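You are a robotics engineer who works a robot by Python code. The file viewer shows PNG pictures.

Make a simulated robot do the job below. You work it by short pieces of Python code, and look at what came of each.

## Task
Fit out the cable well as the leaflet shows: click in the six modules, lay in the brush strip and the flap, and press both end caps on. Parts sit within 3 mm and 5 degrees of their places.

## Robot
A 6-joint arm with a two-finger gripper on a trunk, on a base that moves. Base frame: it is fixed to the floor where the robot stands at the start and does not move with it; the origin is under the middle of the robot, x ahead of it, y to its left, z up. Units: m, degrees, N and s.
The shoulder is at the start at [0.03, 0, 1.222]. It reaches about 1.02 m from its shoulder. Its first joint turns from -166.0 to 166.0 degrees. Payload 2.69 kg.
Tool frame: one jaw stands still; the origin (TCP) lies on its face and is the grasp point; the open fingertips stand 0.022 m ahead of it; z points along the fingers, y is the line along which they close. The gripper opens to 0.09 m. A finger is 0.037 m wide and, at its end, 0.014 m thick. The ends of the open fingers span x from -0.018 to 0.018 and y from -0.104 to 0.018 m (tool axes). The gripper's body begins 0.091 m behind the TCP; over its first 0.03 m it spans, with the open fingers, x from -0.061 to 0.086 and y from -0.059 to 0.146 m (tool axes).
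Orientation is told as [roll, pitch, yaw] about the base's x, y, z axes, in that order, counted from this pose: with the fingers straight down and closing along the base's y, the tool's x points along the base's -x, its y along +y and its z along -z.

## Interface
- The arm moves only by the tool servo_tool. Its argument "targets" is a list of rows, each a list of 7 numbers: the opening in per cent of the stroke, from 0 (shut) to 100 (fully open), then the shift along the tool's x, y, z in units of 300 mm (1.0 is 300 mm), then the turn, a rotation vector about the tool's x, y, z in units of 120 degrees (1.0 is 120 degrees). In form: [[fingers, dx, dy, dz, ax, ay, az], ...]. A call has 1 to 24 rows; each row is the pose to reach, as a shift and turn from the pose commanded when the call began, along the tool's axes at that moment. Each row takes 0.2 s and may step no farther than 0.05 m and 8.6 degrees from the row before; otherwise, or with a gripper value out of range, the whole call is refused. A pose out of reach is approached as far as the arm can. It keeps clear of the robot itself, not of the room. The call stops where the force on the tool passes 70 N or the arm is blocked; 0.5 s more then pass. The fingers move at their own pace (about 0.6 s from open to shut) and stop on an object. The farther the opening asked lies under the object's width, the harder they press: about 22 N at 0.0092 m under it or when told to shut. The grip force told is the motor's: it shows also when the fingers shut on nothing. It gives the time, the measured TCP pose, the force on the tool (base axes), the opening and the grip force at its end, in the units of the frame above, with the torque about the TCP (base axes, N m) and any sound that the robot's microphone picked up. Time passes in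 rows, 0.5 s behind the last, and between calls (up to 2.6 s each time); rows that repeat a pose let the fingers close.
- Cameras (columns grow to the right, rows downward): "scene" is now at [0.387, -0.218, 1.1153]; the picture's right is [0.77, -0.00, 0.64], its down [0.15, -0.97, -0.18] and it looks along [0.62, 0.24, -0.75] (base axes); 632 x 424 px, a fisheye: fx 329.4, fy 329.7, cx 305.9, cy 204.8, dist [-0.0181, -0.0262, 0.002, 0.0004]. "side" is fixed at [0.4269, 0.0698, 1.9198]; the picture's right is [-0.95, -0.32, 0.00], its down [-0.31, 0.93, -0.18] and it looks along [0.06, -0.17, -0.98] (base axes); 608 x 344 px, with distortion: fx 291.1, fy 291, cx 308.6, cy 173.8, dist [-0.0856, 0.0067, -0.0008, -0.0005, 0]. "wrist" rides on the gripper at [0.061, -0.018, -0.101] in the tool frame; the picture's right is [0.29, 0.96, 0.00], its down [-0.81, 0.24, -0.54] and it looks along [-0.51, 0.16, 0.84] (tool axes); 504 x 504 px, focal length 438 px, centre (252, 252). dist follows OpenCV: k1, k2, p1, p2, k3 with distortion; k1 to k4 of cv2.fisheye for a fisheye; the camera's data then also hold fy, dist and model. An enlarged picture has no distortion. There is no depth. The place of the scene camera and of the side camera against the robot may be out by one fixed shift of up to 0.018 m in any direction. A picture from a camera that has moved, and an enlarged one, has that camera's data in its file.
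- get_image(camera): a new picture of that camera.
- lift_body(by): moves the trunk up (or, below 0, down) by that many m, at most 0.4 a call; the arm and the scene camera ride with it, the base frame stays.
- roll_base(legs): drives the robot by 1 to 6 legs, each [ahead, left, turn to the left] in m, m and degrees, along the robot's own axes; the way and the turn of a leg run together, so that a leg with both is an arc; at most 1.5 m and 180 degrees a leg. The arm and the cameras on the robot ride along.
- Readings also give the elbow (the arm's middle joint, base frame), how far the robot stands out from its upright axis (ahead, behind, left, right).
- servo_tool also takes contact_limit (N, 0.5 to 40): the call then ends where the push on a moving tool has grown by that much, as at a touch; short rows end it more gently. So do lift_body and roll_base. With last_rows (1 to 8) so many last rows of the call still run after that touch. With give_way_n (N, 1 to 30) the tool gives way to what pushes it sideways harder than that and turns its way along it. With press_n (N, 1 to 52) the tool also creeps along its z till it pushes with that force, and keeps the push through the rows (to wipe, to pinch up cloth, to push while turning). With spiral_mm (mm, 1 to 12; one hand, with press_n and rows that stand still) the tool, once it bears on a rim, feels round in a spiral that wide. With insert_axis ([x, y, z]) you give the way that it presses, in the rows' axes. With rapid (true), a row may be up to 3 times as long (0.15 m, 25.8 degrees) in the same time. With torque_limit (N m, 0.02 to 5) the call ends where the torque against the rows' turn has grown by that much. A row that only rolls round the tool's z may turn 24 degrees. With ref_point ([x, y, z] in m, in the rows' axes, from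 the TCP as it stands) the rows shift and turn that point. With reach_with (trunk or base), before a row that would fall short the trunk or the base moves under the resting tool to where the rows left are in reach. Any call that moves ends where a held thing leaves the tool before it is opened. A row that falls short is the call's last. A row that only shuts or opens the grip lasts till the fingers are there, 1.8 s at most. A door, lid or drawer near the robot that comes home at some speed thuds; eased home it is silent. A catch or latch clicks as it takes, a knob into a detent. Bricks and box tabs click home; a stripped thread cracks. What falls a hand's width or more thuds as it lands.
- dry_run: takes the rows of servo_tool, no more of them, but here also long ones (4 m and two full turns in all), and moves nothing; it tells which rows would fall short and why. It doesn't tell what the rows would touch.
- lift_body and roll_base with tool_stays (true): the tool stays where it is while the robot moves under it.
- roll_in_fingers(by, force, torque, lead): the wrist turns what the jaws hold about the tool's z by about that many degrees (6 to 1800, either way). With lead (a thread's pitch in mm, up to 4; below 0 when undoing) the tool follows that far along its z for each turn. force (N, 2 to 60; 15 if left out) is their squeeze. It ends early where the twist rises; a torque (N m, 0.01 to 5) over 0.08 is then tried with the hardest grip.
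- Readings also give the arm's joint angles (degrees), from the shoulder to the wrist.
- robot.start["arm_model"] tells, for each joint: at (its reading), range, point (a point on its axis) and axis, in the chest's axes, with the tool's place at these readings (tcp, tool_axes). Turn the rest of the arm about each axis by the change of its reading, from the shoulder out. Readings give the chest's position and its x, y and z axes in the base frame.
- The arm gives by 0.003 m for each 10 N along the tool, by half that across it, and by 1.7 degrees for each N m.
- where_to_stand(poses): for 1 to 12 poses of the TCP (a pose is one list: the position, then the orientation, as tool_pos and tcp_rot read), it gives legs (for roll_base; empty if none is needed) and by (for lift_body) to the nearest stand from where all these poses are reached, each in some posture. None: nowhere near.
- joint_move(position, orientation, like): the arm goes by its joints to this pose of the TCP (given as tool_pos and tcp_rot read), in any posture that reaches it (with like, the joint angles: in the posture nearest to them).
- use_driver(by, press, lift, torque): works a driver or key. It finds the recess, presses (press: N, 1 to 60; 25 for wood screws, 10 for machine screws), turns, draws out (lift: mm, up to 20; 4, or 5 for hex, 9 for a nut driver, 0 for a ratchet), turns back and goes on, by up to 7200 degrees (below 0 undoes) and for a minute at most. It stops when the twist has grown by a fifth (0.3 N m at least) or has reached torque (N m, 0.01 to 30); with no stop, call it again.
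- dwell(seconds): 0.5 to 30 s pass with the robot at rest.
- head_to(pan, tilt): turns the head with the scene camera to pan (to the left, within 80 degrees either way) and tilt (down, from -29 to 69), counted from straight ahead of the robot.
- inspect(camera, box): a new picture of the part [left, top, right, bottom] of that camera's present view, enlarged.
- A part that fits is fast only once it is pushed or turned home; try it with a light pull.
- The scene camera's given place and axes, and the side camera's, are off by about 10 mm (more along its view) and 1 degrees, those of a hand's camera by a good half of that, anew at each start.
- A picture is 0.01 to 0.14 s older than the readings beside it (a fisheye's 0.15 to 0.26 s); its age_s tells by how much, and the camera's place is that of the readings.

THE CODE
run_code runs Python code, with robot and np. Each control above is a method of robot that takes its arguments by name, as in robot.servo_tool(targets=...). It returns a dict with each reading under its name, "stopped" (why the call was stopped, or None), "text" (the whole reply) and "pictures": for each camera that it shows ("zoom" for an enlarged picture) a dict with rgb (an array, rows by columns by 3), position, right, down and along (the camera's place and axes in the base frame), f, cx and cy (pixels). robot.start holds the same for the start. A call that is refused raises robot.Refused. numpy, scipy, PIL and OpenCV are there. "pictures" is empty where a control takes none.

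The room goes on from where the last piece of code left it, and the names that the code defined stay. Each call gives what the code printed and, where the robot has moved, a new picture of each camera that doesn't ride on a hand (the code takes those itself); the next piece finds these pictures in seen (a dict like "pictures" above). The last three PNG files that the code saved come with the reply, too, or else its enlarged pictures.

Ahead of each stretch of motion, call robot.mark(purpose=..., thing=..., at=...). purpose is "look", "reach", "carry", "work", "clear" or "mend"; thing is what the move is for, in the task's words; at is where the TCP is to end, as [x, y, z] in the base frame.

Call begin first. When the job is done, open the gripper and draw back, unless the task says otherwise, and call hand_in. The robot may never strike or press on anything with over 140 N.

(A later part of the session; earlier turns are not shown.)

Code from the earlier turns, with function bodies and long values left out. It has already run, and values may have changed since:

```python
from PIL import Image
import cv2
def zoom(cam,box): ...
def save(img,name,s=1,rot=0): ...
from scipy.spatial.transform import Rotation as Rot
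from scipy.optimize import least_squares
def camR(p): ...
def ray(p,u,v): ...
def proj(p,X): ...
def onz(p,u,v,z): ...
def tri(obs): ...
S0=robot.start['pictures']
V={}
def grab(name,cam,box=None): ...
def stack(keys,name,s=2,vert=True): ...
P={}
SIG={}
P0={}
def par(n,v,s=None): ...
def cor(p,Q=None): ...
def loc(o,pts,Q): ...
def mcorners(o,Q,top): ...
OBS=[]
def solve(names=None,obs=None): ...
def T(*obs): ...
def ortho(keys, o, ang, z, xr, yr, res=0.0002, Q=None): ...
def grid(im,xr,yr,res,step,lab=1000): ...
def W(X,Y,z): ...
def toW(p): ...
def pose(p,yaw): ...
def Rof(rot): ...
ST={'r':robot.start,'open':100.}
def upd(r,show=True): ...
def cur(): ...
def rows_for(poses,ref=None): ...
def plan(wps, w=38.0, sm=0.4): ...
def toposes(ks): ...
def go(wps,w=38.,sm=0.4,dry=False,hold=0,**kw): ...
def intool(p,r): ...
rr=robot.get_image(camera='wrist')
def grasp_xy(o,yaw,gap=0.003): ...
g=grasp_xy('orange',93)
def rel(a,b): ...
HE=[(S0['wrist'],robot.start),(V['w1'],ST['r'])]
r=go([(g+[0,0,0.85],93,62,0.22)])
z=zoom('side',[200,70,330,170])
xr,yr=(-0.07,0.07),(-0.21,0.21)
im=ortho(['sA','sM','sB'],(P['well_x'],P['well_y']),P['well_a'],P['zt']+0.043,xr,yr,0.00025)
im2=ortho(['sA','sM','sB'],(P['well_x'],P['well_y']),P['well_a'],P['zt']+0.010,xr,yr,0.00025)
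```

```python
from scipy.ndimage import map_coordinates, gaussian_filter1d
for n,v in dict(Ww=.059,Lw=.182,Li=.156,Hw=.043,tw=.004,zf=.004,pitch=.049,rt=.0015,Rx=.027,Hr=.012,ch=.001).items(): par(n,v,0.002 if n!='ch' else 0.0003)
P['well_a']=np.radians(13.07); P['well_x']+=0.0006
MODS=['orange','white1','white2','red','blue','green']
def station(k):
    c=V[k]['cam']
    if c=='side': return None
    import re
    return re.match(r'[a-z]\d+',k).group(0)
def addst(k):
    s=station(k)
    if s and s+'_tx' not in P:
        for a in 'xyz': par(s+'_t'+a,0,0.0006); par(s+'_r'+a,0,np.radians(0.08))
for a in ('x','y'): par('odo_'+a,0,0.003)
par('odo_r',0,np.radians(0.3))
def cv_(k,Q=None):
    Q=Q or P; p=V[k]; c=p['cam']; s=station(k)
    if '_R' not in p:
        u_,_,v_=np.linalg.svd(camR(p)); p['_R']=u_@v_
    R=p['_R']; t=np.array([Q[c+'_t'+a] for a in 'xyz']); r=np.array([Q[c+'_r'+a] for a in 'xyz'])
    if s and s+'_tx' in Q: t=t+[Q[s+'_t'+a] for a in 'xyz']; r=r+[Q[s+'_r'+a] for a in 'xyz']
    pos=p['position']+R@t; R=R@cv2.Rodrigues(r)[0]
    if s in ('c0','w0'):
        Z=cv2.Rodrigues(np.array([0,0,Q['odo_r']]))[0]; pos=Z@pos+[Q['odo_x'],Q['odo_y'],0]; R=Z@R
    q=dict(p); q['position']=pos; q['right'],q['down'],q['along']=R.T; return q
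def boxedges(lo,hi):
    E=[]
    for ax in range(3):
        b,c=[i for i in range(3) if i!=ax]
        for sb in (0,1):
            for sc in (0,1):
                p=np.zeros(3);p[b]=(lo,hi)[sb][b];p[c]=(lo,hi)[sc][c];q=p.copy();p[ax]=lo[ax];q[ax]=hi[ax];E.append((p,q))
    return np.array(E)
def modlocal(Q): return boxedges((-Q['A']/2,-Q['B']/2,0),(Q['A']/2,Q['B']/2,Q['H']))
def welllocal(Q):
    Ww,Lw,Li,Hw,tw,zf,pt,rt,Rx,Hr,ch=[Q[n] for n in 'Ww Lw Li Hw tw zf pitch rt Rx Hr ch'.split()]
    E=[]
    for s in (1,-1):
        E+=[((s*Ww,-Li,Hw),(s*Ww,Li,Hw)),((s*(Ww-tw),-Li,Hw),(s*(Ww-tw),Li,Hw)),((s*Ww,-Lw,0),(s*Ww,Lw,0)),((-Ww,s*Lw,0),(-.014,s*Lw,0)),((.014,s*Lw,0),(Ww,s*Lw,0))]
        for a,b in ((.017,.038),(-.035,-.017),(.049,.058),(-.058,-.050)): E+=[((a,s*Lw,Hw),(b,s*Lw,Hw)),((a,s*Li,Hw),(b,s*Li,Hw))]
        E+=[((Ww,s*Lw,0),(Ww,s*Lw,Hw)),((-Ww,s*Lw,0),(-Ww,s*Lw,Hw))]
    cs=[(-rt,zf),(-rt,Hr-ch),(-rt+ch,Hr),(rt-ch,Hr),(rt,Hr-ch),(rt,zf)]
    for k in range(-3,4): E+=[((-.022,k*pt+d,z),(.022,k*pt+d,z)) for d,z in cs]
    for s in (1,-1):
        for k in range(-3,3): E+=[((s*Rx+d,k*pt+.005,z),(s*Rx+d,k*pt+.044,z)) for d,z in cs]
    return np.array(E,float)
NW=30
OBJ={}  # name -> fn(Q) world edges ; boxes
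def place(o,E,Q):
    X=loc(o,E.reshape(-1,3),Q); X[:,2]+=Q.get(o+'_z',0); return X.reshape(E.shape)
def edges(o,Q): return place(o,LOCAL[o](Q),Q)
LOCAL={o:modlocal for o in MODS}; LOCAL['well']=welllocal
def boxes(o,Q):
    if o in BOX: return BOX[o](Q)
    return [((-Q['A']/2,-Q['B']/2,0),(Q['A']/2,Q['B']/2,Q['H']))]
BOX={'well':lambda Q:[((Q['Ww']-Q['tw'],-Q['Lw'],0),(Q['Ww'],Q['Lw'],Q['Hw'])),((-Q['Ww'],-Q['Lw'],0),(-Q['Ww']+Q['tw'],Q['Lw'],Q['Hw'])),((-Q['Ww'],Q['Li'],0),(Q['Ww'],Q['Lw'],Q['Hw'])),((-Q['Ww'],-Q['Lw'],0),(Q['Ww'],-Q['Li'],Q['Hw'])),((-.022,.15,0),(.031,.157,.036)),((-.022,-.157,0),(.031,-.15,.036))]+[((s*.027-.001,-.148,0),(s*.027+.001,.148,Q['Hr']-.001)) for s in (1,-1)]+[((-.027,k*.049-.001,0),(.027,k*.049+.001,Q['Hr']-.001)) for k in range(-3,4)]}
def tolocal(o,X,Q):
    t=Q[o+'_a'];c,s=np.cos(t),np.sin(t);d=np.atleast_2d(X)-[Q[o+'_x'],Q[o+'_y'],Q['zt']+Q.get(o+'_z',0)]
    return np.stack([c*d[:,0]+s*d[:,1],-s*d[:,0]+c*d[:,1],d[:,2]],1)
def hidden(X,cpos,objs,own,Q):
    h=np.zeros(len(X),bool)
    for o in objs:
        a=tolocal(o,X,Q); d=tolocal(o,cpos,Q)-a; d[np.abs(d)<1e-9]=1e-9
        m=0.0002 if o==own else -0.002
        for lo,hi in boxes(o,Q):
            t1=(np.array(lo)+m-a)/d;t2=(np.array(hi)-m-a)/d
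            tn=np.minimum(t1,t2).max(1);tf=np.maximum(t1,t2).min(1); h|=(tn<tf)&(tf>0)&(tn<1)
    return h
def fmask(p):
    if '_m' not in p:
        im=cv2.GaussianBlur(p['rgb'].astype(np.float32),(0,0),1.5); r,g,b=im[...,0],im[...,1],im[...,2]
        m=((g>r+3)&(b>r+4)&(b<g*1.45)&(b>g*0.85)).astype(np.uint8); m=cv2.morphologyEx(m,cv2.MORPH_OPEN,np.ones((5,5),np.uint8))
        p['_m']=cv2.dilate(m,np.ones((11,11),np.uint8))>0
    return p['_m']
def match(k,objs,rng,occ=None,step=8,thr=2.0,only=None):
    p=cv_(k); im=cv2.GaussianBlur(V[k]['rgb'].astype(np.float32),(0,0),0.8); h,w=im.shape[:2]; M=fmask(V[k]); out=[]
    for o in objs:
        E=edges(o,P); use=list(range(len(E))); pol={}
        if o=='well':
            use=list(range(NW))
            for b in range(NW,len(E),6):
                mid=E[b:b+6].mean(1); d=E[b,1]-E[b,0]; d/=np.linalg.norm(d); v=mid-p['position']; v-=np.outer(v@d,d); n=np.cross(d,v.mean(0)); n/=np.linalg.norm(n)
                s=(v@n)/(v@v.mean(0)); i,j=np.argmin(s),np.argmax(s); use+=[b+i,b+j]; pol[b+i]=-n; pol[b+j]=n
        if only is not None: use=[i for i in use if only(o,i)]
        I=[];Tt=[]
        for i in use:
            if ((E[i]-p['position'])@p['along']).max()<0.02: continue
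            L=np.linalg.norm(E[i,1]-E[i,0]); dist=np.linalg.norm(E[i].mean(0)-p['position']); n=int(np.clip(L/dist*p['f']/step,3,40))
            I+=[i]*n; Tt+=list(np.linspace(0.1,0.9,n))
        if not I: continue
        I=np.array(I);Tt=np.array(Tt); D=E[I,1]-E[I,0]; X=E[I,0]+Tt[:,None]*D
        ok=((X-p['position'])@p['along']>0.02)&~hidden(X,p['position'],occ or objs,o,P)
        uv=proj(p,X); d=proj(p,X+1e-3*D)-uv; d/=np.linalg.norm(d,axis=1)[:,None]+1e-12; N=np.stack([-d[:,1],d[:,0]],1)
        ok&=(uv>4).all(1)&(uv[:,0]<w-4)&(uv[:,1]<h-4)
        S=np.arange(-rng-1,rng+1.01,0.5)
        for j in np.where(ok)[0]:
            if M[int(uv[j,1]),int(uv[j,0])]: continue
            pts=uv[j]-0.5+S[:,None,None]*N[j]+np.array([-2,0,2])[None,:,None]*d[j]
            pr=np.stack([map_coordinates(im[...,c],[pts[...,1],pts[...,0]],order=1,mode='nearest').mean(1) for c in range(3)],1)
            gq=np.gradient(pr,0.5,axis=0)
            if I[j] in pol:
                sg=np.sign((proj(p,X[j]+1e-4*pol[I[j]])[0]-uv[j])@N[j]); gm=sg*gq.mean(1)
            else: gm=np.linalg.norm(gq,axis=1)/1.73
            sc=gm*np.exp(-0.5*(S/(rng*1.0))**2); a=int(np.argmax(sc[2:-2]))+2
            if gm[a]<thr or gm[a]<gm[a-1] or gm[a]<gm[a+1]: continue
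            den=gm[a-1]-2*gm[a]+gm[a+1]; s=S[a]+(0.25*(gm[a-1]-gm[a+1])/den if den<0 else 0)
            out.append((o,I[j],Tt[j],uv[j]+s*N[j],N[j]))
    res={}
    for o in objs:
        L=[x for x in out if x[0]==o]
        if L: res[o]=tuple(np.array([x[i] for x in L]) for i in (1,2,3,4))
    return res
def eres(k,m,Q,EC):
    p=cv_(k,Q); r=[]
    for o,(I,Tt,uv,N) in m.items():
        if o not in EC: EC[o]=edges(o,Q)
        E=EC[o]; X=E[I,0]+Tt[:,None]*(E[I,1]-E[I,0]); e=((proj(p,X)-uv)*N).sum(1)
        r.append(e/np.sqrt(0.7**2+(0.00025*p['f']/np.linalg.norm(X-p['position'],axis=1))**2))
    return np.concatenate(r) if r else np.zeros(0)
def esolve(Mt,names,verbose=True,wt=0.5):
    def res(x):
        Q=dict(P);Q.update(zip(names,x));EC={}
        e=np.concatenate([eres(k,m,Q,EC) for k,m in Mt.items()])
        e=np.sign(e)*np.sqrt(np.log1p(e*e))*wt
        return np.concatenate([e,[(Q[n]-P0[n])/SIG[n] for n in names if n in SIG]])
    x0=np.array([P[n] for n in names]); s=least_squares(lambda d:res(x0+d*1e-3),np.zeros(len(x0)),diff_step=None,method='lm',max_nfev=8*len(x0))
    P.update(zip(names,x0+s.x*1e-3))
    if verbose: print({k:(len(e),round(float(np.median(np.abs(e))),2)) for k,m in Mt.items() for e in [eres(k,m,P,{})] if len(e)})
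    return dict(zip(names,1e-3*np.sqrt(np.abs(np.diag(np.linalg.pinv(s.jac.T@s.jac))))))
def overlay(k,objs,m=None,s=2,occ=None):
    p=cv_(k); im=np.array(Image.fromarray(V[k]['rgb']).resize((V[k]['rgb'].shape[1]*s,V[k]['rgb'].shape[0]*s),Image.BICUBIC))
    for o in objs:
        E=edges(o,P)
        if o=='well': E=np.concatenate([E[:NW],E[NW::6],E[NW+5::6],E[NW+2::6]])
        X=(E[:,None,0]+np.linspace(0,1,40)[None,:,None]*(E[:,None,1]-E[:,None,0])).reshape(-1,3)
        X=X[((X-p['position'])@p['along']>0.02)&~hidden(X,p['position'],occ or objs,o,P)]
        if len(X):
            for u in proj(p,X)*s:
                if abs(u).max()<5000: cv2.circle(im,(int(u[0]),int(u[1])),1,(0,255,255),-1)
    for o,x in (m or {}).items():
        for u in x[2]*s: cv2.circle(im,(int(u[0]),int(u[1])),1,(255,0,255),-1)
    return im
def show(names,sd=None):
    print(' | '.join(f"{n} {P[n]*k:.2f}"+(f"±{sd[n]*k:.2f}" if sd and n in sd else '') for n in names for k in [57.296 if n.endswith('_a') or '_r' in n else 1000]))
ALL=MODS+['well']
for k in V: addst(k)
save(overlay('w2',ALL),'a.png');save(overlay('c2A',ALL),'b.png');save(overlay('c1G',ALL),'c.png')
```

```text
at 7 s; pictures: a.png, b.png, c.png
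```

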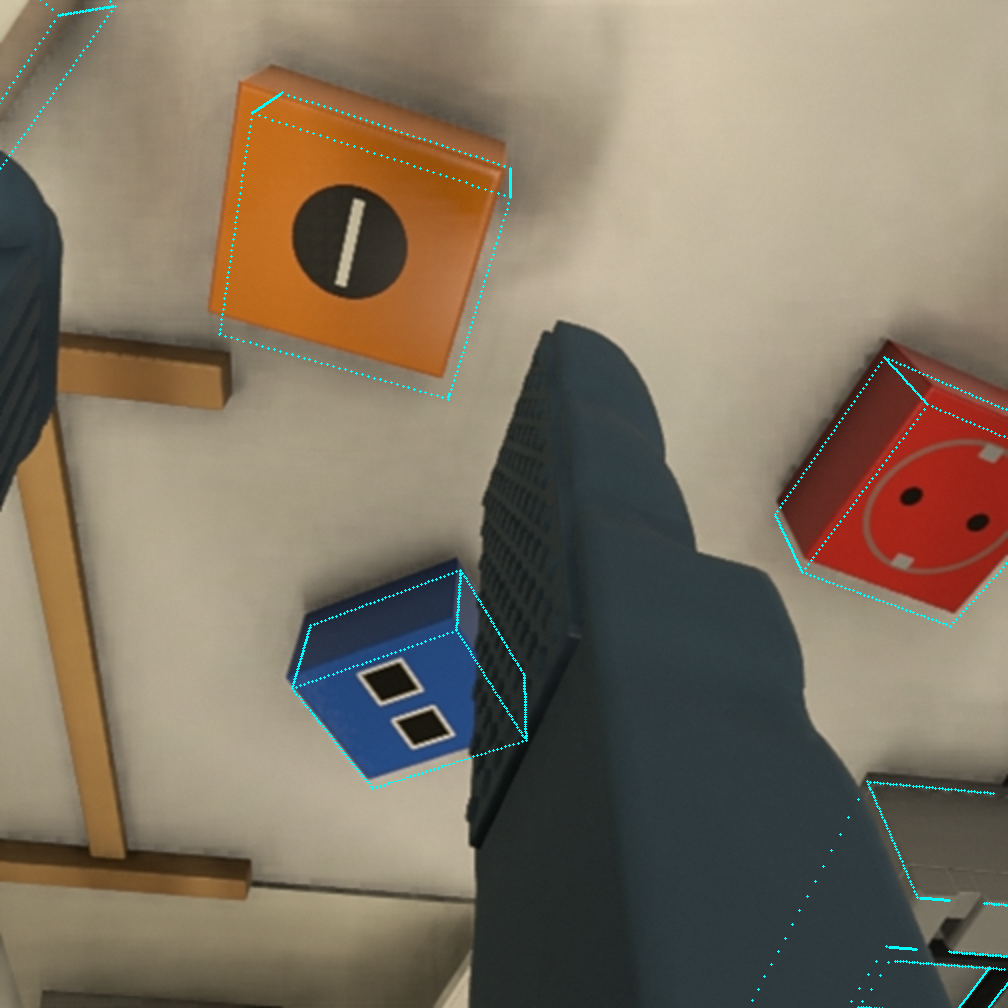

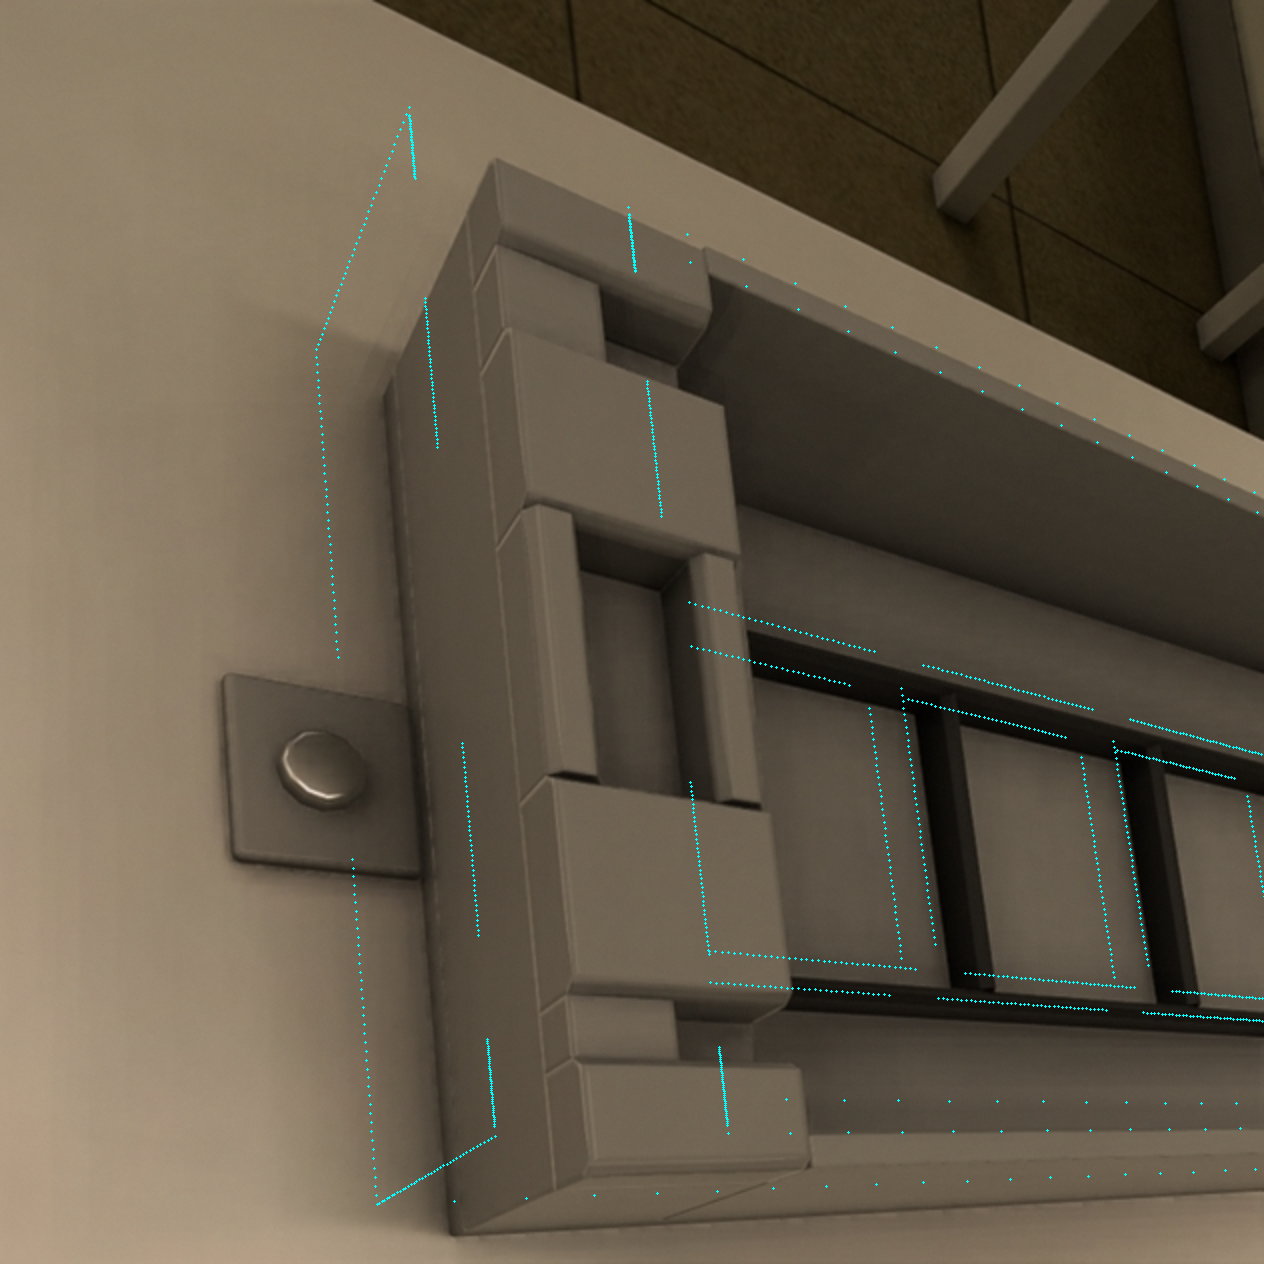

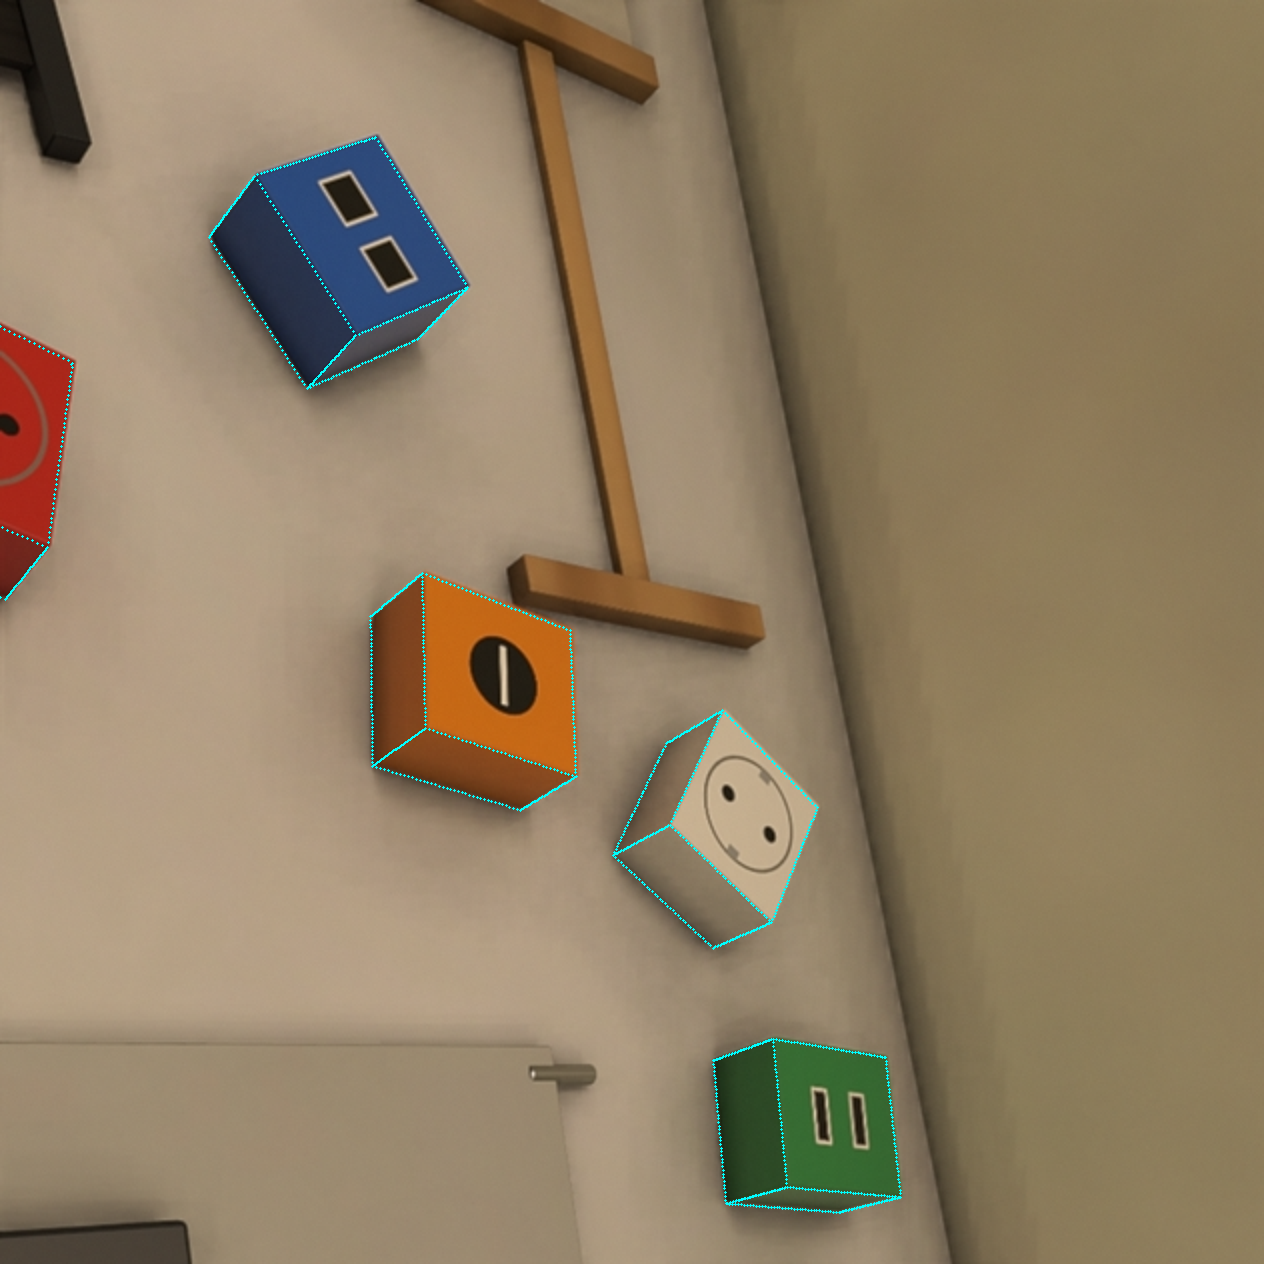

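```python
def addmod(o,k,tp,bt,off=(0,0)):
    for top,L in ((True,tp),(False,bt)):
        C=proj(cv_(k),mcorners(o,P,top))+np.array(off)/2
        for uv in L:
            i=int(np.argmin(np.linalg.norm(C-np.array(uv)/2,axis=1)))
            OBS.append((k,(lambda Q,o=o,top=top,i=i:mcorners(o,Q,top)[i]),np.array(uv)/2,0.7))
def addw(k,sx,ly,top,uv):
    OBS.append((k,(lambda Q:loc('well',[(sx*Q['Ww'],{-2:-Q['Lw'],-1:-Q['Li'],1:Q['Li'],2:Q['Lw']}[ly],Q['Hw']*top)],Q)[0]),np.array(uv)/2,1.5))
addmod('orange','w2',[(238,82),(503,169),(443,378),(208,311)],[(273,65),(505,143)],(-8,-25))
addmod('blue','w2',[(287,677),(369,779),(455,619)],[(308,611),(457,558)])
addmod('red','w2',[(931,386),(806,557),(955,613)],[(889,340),(778,500)])
addmod('blue','c1G',[(257,175),(378,135),(469,287),(356,335)],[(210,238),(309,388)])
addmod('green','c1G',[(773,1039),(887,1057),(901,1197),(787,1188)],[(714,1060),(726,1204)])
addmod('orange','c1G',[(423,573),(571,631),(576,776),(426,729)],[(371,617),(373,766),(521,810)])
for a in [('c2A',-1,-2,1,(497,158)),('c2A',1,-2,1,(588,1176)),('c2A',1,-2,0,(452,1235)),('c2A',1,-1,1,(810,1167)),('c2A',-1,-1,1,(706,247)),('c2B',-1,1,1,(753,438)),('c2B',1,2,1,(908,945)),('c0A',1,-2,1,(1143,778)),('c0A',-1,-2,0,(200,906)),('c0A',1,-2,0,(1025,826)),('sA',1,-2,1,(398,235)),('sA',-1,-2,1,(855,272)),('c0B',1,1,1,(932,226)),('w0A',-1,-2,0,(346,115))]: addw(*a)
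cor=lambda p,Q=None: cv_([k for k in V if V[k] is p][0],Q)
CAM=[c+'_'+t+a for c in ('side','scene','wrist') for t in 'tr' for a in 'xyz']
POSE=[o+s for o in ALL for s in ('_x','_y','_a')]
sd=solve(CAM+POSE+['zt','A','B','H','Hw','odo_x','odo_y','odo_r'])
show(CAM+POSE+['zt','A','B','H','Hw','odo_x','odo_y','odo_r'],sd)
views=['sA','sM','sB','sG','sO','sR','c0A','c0B','c0G','c0R','c0W','w0G','w0A','c1G','c1R','w1','c2A','c2B','w2O','w2B','w2R']
STN=[s+'_'+t+a for s in ('c0','w0','c1','w1','c2','w2') for t in 'tr' for a in 'xyz']
DIM=['zt','A','B','H']+'Ww Lw Li Hw tw zf pitch rt Rx Hr'.split()+['odo_x','odo_y','odo_r']
import time
for rng in (6,3):
    t=time.time(); Mt={k:match(k,ALL,rng,step=14) for k in views}
    sd=esolve(Mt,CAM+POSE+DIM+STN); print(time.time()-t)
show(CAM+POSE+DIM,sd); show(STN)
save(overlay('w2O',ALL,Mt['w2O']),'a.png');save(overlay('c2A',ALL,Mt['c2A']),'b.png');save(overlay('c2B',ALL,Mt['c2B']),'c.png')
```

```text
rms 1.5963387078606148 bad [('w0G', array([123., 752.]), array([-4.1, -0.6])), ('w0G', array([114., 873.]), array([-4.6,  2.4])), ('w0G', array([154., 646.]), array([-5.2, -0.7])), ('w0G', array([704., 493.]), array([ 3.6, -6.7])), ('w0G', array([660., 636.]), array([ 2.3, -4.6])), ('w0G', array([863., 665.]), array([ 3.3, -2.8])), ('w0G', array([715., 390.]), array([ 2.6, -8. ])), ('c0W', array([386., 352.]), array([-0.4, -3.8])), ('w2', array([238.,  82.]), array([ 3.1, -0.7])), ('w2', array([308., 611.]), array([-3.1,  3.6])), ('c0A', array([1143.,  778.]), array([ 4.9, -2.4])), ('c0A', array([1025.,  826.]), array([ 3.7, -1.9])), ('c0B', array([932., 226.]), array([ 0.3, -3.2])), ('w0A', array([346., 115.]), array([  8.6, -11.2]))]
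side_tx -3.19±4.83 | side_ty -2.13±3.95 | side_tz 3.48±6.70 | side_rx -0.50±0.18 | side_ry -0.21±0.21 | side_rz 0.71±0.39 | scene_tx 10.43±4.20 | scene_ty 2.42±1.57 | scene_tz 3.88±4.57 | scene_rx 0.14±0.26 | scene_ry -0.24±0.10 | scene_rz 0.27±0.30 | wrist_tx 5.21±1.73 | wrist_ty 9.16±4.13 | wrist_tz 3.15±5.14 | wrist_rx 0.51±0.09 | wrist_ry 0.10±0.23 | wrist_rz -0.32±0.34 | orange_x 760.47±1.50 | orange_y -256.83±2.51 | orange_a 2.90±0.42 | white1_x 452.76±0.62 | white1_y -282.41±0.56 | white1_a 98.54±0.41 | white2_x 852.05±1.79 | white2_y -269.59±3.13 | white2_a 63.91±0.44 | red_x 613.88±1.10 | red_y -245.06±1.53 | red_a 87.63±0.42 | blue_x 713.34±1.78 | blue_y -140.13±2.26 | blue_a 44.73±0.43 | green_x 887.22±1.89 | green_y -358.72±3.37 | green_a 5.30±0.43 | well_x 455.99±2.42 | well_y 29.00±0.88 | well_a 13.00±0.41 | zt 752.38±6.25 | A 49.69±0.18 | B 44.78±0.16 | H 26.03±0.14 | Hw 44.45±1.11 | odo_x 1.69±2.01 | odo_y 0.69±1.44 | odo_r -0.12±0.06
{'sA': (102, 0.19), 'sM': (197, 0.23), 'sB': (113, 0.23), 'sG': (114, 0.27), 'sO': (132, 0.28), 'sR': (81, 0.53), 'c0A': (155, 0.29), 'c0B': (281, 0.27), 'c0G': (170, 0.41), 'c0R': (182, 0.36), 'c0W': (81, 0.32), 'w0G': (105, 1.31), 'w0A': (28, 1.34), 'c1G': (152, 0.36), 'c1R': (156, 0.32), 'w1': (16, 4.23), 'c2A': (214, 0.36), 'c2B': (326, 0.29), 'w2O': (102, 0.19), 'w2B': (39, 0.53), 'w2R': (83, 0.4)}
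17.956223011016846
{'sA': (103, 0.19), 'sM': (203, 0.22), 'sB': (112, 0.25), 'sG': (99, 0.16), 'sO': (124, 0.3), 'sR': (73, 0.44), 'c0A': (139, 0.25), 'c0B': (246, 0.22), 'c0G': (146, 0.41), 'c0R': (168, 0.42), 'c0W': (59, 0.21), 'w0G': (79, 0.71), 'w0A': (15, 0.43), 'c1G': (141, 0.36), 'c1R': (156, 0.3), 'w1': (8, 1.16), 'c2A': (214, 0.33), 'c2B': (336, 0.27), 'w2O': (104, 0.18), 'w2B': (23, 0.88), 'w2R': (73, 0.23)}
8.622278928756714
side_tx 0.66±3.38 | side_ty 1.64±3.41 | side_tz 6.99±5.25 | side_rx -0.30±0.16 | side_ry -0.41±0.15 | side_rz 0.72±0.32 | scene_tx 9.55±3.01 | scene_ty 1.73±1.31 | scene_tz 4.02±3.46 | scene_rx 0.03±0.22 | scene_ry -0.25±0.09 | scene_rz 0.36±0.25 | wrist_tx 5.54±1.54 | wrist_ty 7.05±2.93 | wrist_tz 4.11±3.87 | wrist_rx 0.23±0.11 | wrist_ry 0.04±0.20 | wrist_rz -0.19±0.29 | orange_x 760.63±1.30 | orange_y -256.92±2.09 | orange_a 2.78±0.37 | white1_x 453.46±0.66 | white1_y -282.36±0.68 | white1_a 98.50±0.40 | white2_x 851.93±1.56 | white2_y -269.47±2.59 | white2_a 63.99±0.47 | red_x 614.30±0.96 | red_y -244.98±1.32 | red_a 87.51±0.39 | blue_x 713.60±1.48 | blue_y -140.51±1.90 | blue_a 44.85±0.48 | green_x 887.54±1.68 | green_y -358.98±2.79 | green_a 5.00±0.48 | well_x 456.60±1.98 | well_y 26.58±1.22 | well_a 12.85±0.33 | zt 751.32±4.55 | A 49.85±0.17 | B 44.76±0.16 | H 27.18±0.20 | Ww 58.75±0.20 | Lw 180.69±0.59 | Li 154.67±0.52 | Hw 45.25±0.32 | tw 3.76±0.07 | zf 5.49±0.30 | pitch 48.90±0.16 | rt 1.49±0.05 | Rx 26.85±0.10 | Hr 14.20±0.30 | odo_x 2.45±1.76 | odo_y -0.34±1.47 | odo_r -0.00±0.08
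c0_tx 0.35 | c0_ty 0.24 | c0_tz 0.00 | c0_rx -0.00 | c0_ry 0.03 | c0_rz 0.00 | w0_tx 0.27 | w0_ty -0.34 | w0_tz 0.28 | w0_rx 0.10 | w0_ry 0.05 | w0_rz 0.00 | c1_tx 0.43 | c1_ty -0.08 | c1_tz -0.44 | c1_rx -0.04 | c1_ry 0.03 | c1_rz -0.04 | w1_tx 0.05 | w1_ty -0.00 | w1_tz -0.03 | w1_rx -0.00 | w1_ry 0.01 | w1_rz -0.00 | c2_tx -0.75 | c2_ty -0.16 | c2_tz 0.45 | c2_rx 0.04 | c2_ry -0.07 | c2_rz 0.04 | w2_tx -0.24 | w2_ty 0.44 | w2_tz -0.19 | w2_rx -0.10 | w2_ry -0.06 | w2_rz -0.00
at 7 s; pictures: a.png, b.png, c.png
```

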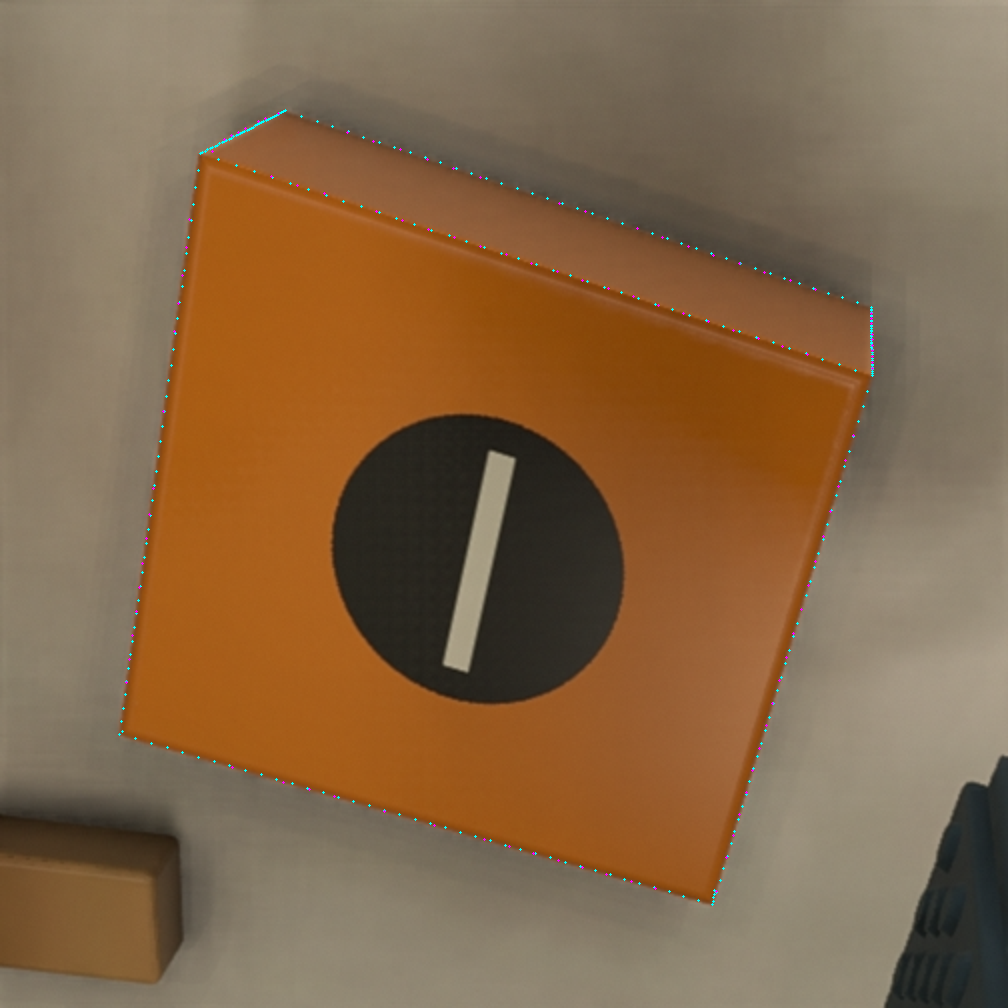

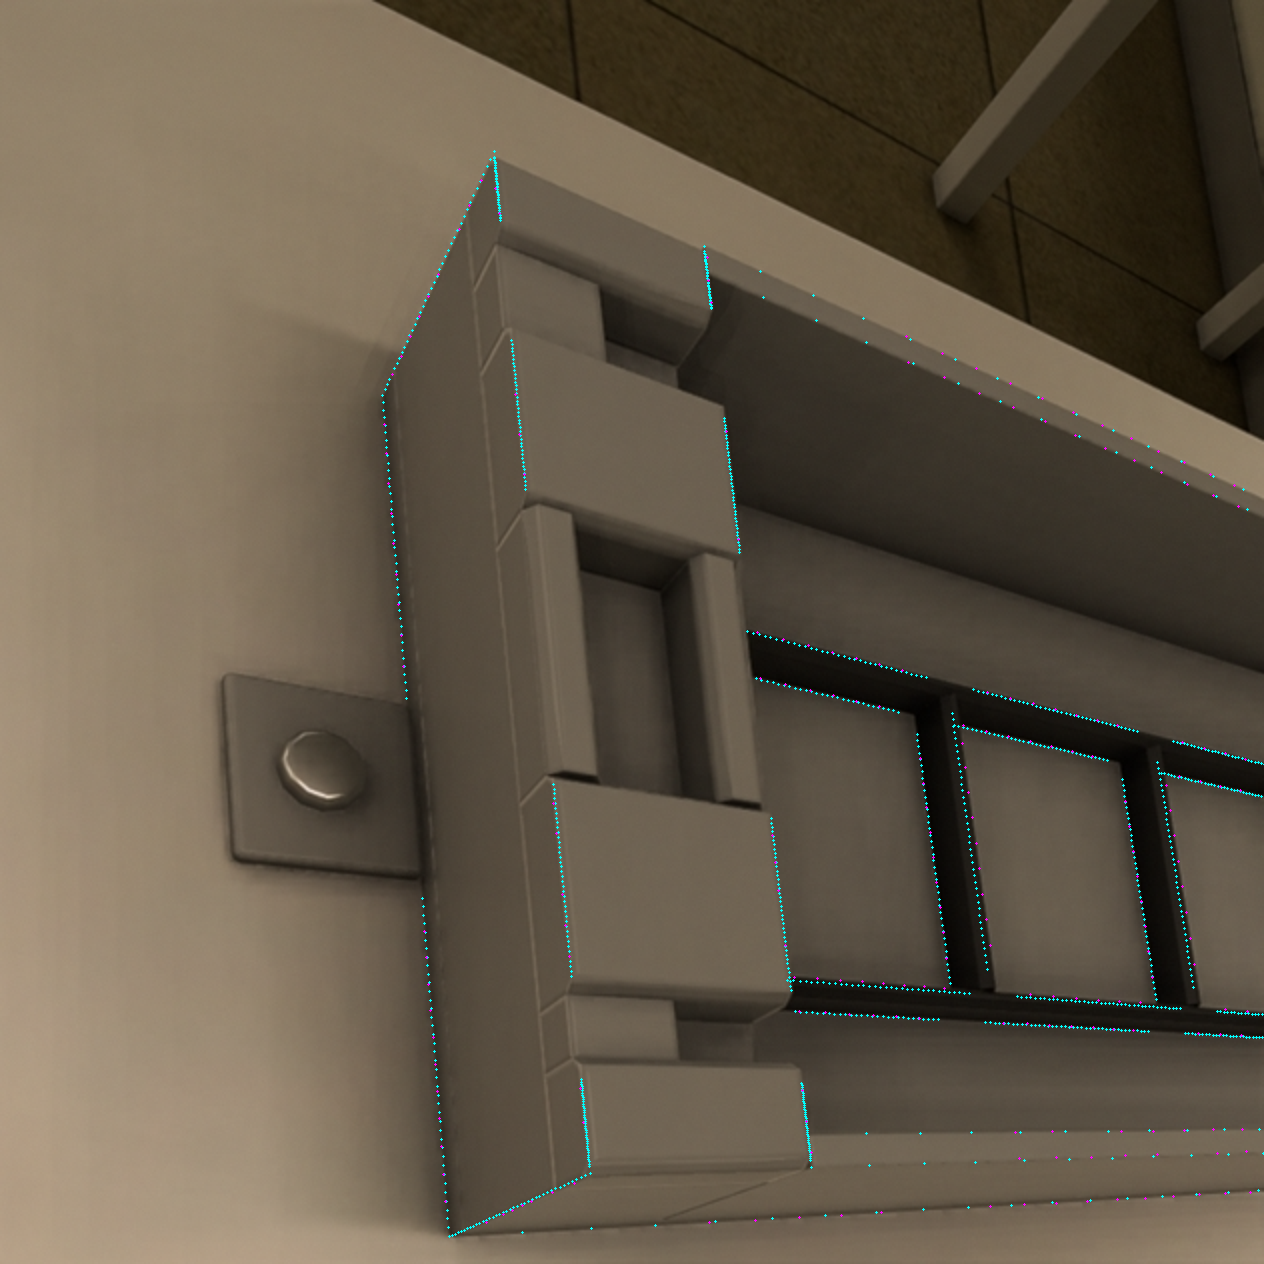

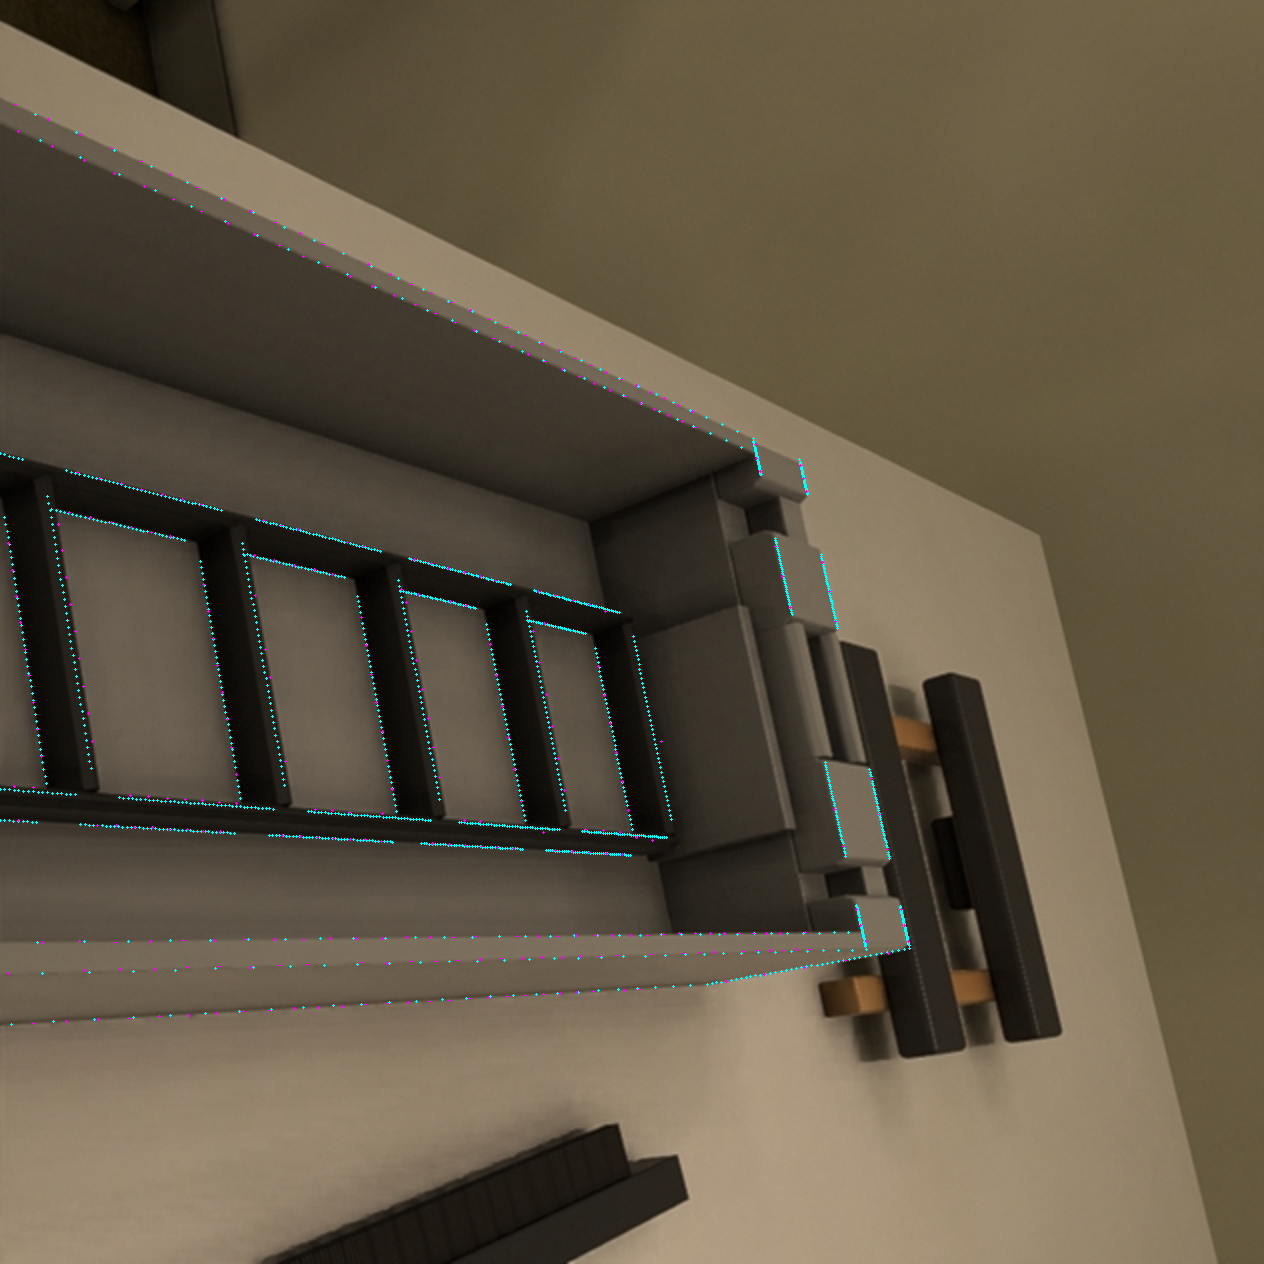

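```python
for c in ('side','scene','wrist'): par(c+'_f',0,0.01)
_cv0=cv_
def cv_(k,Q=None):
    Q=Q or P; q=_cv0(k,Q); s=1+Q[q['cam']+'_f']; q['f']=q['f']*s
    if 'fy' in q: q['fy']=q['fy']*s
    return q
FO=['side_f','scene_f','wrist_f']
for rng in (7,4,3):
    Mt={k:match(k,ALL,rng,step=14) for k in views}
    sd=esolve(Mt,CAM+POSE+DIM+STN+FO+['ch'],verbose=rng==3)
show(CAM+FO+POSE+DIM+['ch'],sd); show(STN)
def tooloverlay(k,pts,r,s=2,col=(255,255,0)):
    im=np.array(Image.fromarray(V[k]['rgb']).resize((V[k]['rgb'].shape[1]*s,V[k]['rgb'].shape[0]*s),Image.BICUBIC))
    p,R=r
    for a,b in pts:
        uv=proj(cv_(k),p+(R@np.array([a,b],float).T).T)*s; cv2.line(im,tuple(int(x) for x in uv[0]),tuple(int(x) for x in uv[1]),col,1)
    return im
# nominal camera-in-tool, averaged
def meanHE():
    t=np.mean([intool(p,r)[0] for p,r in HE],0); R=Rot.from_euler('xyz',[intool(p,r)[1] for p,r in HE],degrees=True).mean().as_matrix(); return t,R
def toolfrom(p):
    t,R=meanHE(); Rt=p['_R']@R.T if '_R' in p else camR(p)@R.T; return p['position']-Rt@t,Rt
print(meanHE()[0],toolfrom(V['w2'])[0])
L=[((-.0185,0,.022),(.0185,0,.022)),((.0185,0,.022),(.0185,0,-.03)),((-.0185,0,.022),(-.0185,0,-.03)),((0,0,.022),(0,0,-.03)),((-.0185,0,0),(.0185,0,0)),((-.0185,-.0622,.022),(.0185,-.0622,.022)),((.0185,0,.022),(.0185,.018,.022)),((.0185,.018,.022),(.0185,.018,0))]
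save(tooloverlay('w2',L,toolfrom(V['w2'])),'a.png')
z=grab('w2f','wrist',[200,140,400,440]); save(cv2.convertScaleAbs(z['rgb'],alpha=2.0),'b.png',2)
save(overlay('w0G',ALL,Mt['w0G']),'c.png')
```

```text
{'sA': (106, 0.15), 'sM': (212, 0.2), 'sB': (111, 0.22), 'sG': (102, 0.17), 'sO': (123, 0.29), 'sR': (74, 0.46), 'c0A': (145, 0.23), 'c0B': (252, 0.2), 'c0G': (148, 0.31), 'c0R': (159, 0.41), 'c0W': (54, 0.24), 'w0G': (80, 0.64), 'w0A': (41, 0.32), 'c1G': (147, 0.43), 'c1R': (147, 0.25), 'w1': (5, 0.3), 'c2A': (206, 0.34), 'c2B': (330, 0.24), 'w2O': (110, 0.14), 'w2B': (34, 0.54), 'w2R': (82, 0.32)}
side_tx 1.09±3.40 | side_ty -1.32±3.70 | side_tz 5.62±8.86 | side_rx -0.41±0.17 | side_ry -0.42±0.15 | side_rz 0.72±0.33 | scene_tx 8.88±3.07 | scene_ty 1.69±1.31 | scene_tz 3.38±3.54 | scene_rx 0.07±0.22 | scene_ry -0.20±0.09 | scene_rz 0.35±0.25 | wrist_tx 6.03±1.53 | wrist_ty 7.52±2.97 | wrist_tz 4.65±3.94 | wrist_rx 0.35±0.12 | wrist_ry 0.11±0.20 | wrist_rz -0.13±0.29 | side_f 2.84±6.98 | scene_f 2.83±1.61 | wrist_f -3.28±3.42 | orange_x 759.95±1.32 | orange_y -257.17±2.09 | orange_a 2.82±0.37 | white1_x 453.41±0.65 | white1_y -282.77±0.70 | white1_a 98.60±0.40 | white2_x 851.06±1.59 | white2_y -269.71±2.59 | white2_a 63.81±0.46 | red_x 613.93±0.96 | red_y -245.35±1.32 | red_a 87.52±0.38 | blue_x 713.11±1.49 | blue_y -141.07±1.91 | blue_a 44.71±0.47 | green_x 886.59±1.72 | green_y -358.84±2.79 | green_a 5.14±0.50 | well_x 456.60±1.97 | well_y 25.67±1.27 | well_a 12.85±0.33 | zt 751.43±4.59 | A 49.73±0.18 | B 44.67±0.16 | H 27.42±0.18 | Ww 58.69±0.20 | Lw 180.45±0.61 | Li 154.46±0.53 | Hw 45.22±0.31 | tw 3.76±0.07 | zf 5.58±0.28 | pitch 48.83±0.17 | rt 1.52±0.05 | Rx 26.82±0.10 | Hr 14.34±0.37 | odo_x 2.72±1.76 | odo_y -0.70±1.47 | odo_r -0.04±0.08 | ch 1.20±0.27
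c0_tx 0.51 | c0_ty 0.43 | c0_tz 0.02 | c0_rx 0.01 | c0_ry 0.02 | c0_rz -0.01 | w0_tx 0.47 | w0_ty -0.25 | w0_tz -0.04 | w0_rx 0.08 | w0_ry 0.07 | w0_rz 0.03 | c1_tx 0.27 | c1_ty -0.18 | c1_tz -0.29 | c1_rx -0.05 | c1_ry 0.04 | c1_rz -0.04 | w1_tx -0.07 | w1_ty -0.05 | w1_tz 0.05 | w1_rx 0.01 | w1_ry -0.02 | w1_rz -0.00 | c2_tx -0.76 | c2_ty -0.24 | c2_tz 0.27 | c2_rx 0.03 | c2_ry -0.06 | c2_rz 0.05 | w2_tx -0.31 | w2_ty 0.42 | w2_tz 0.06 | w2_rx -0.09 | w2_ry -0.05 | w2_rz -0.03
[ 0.0615 -0.0187 -0.1009] [ 0.7346 -0.2589  0.8494]
at 7 s; pictures: a.png, b.png, c.png
```

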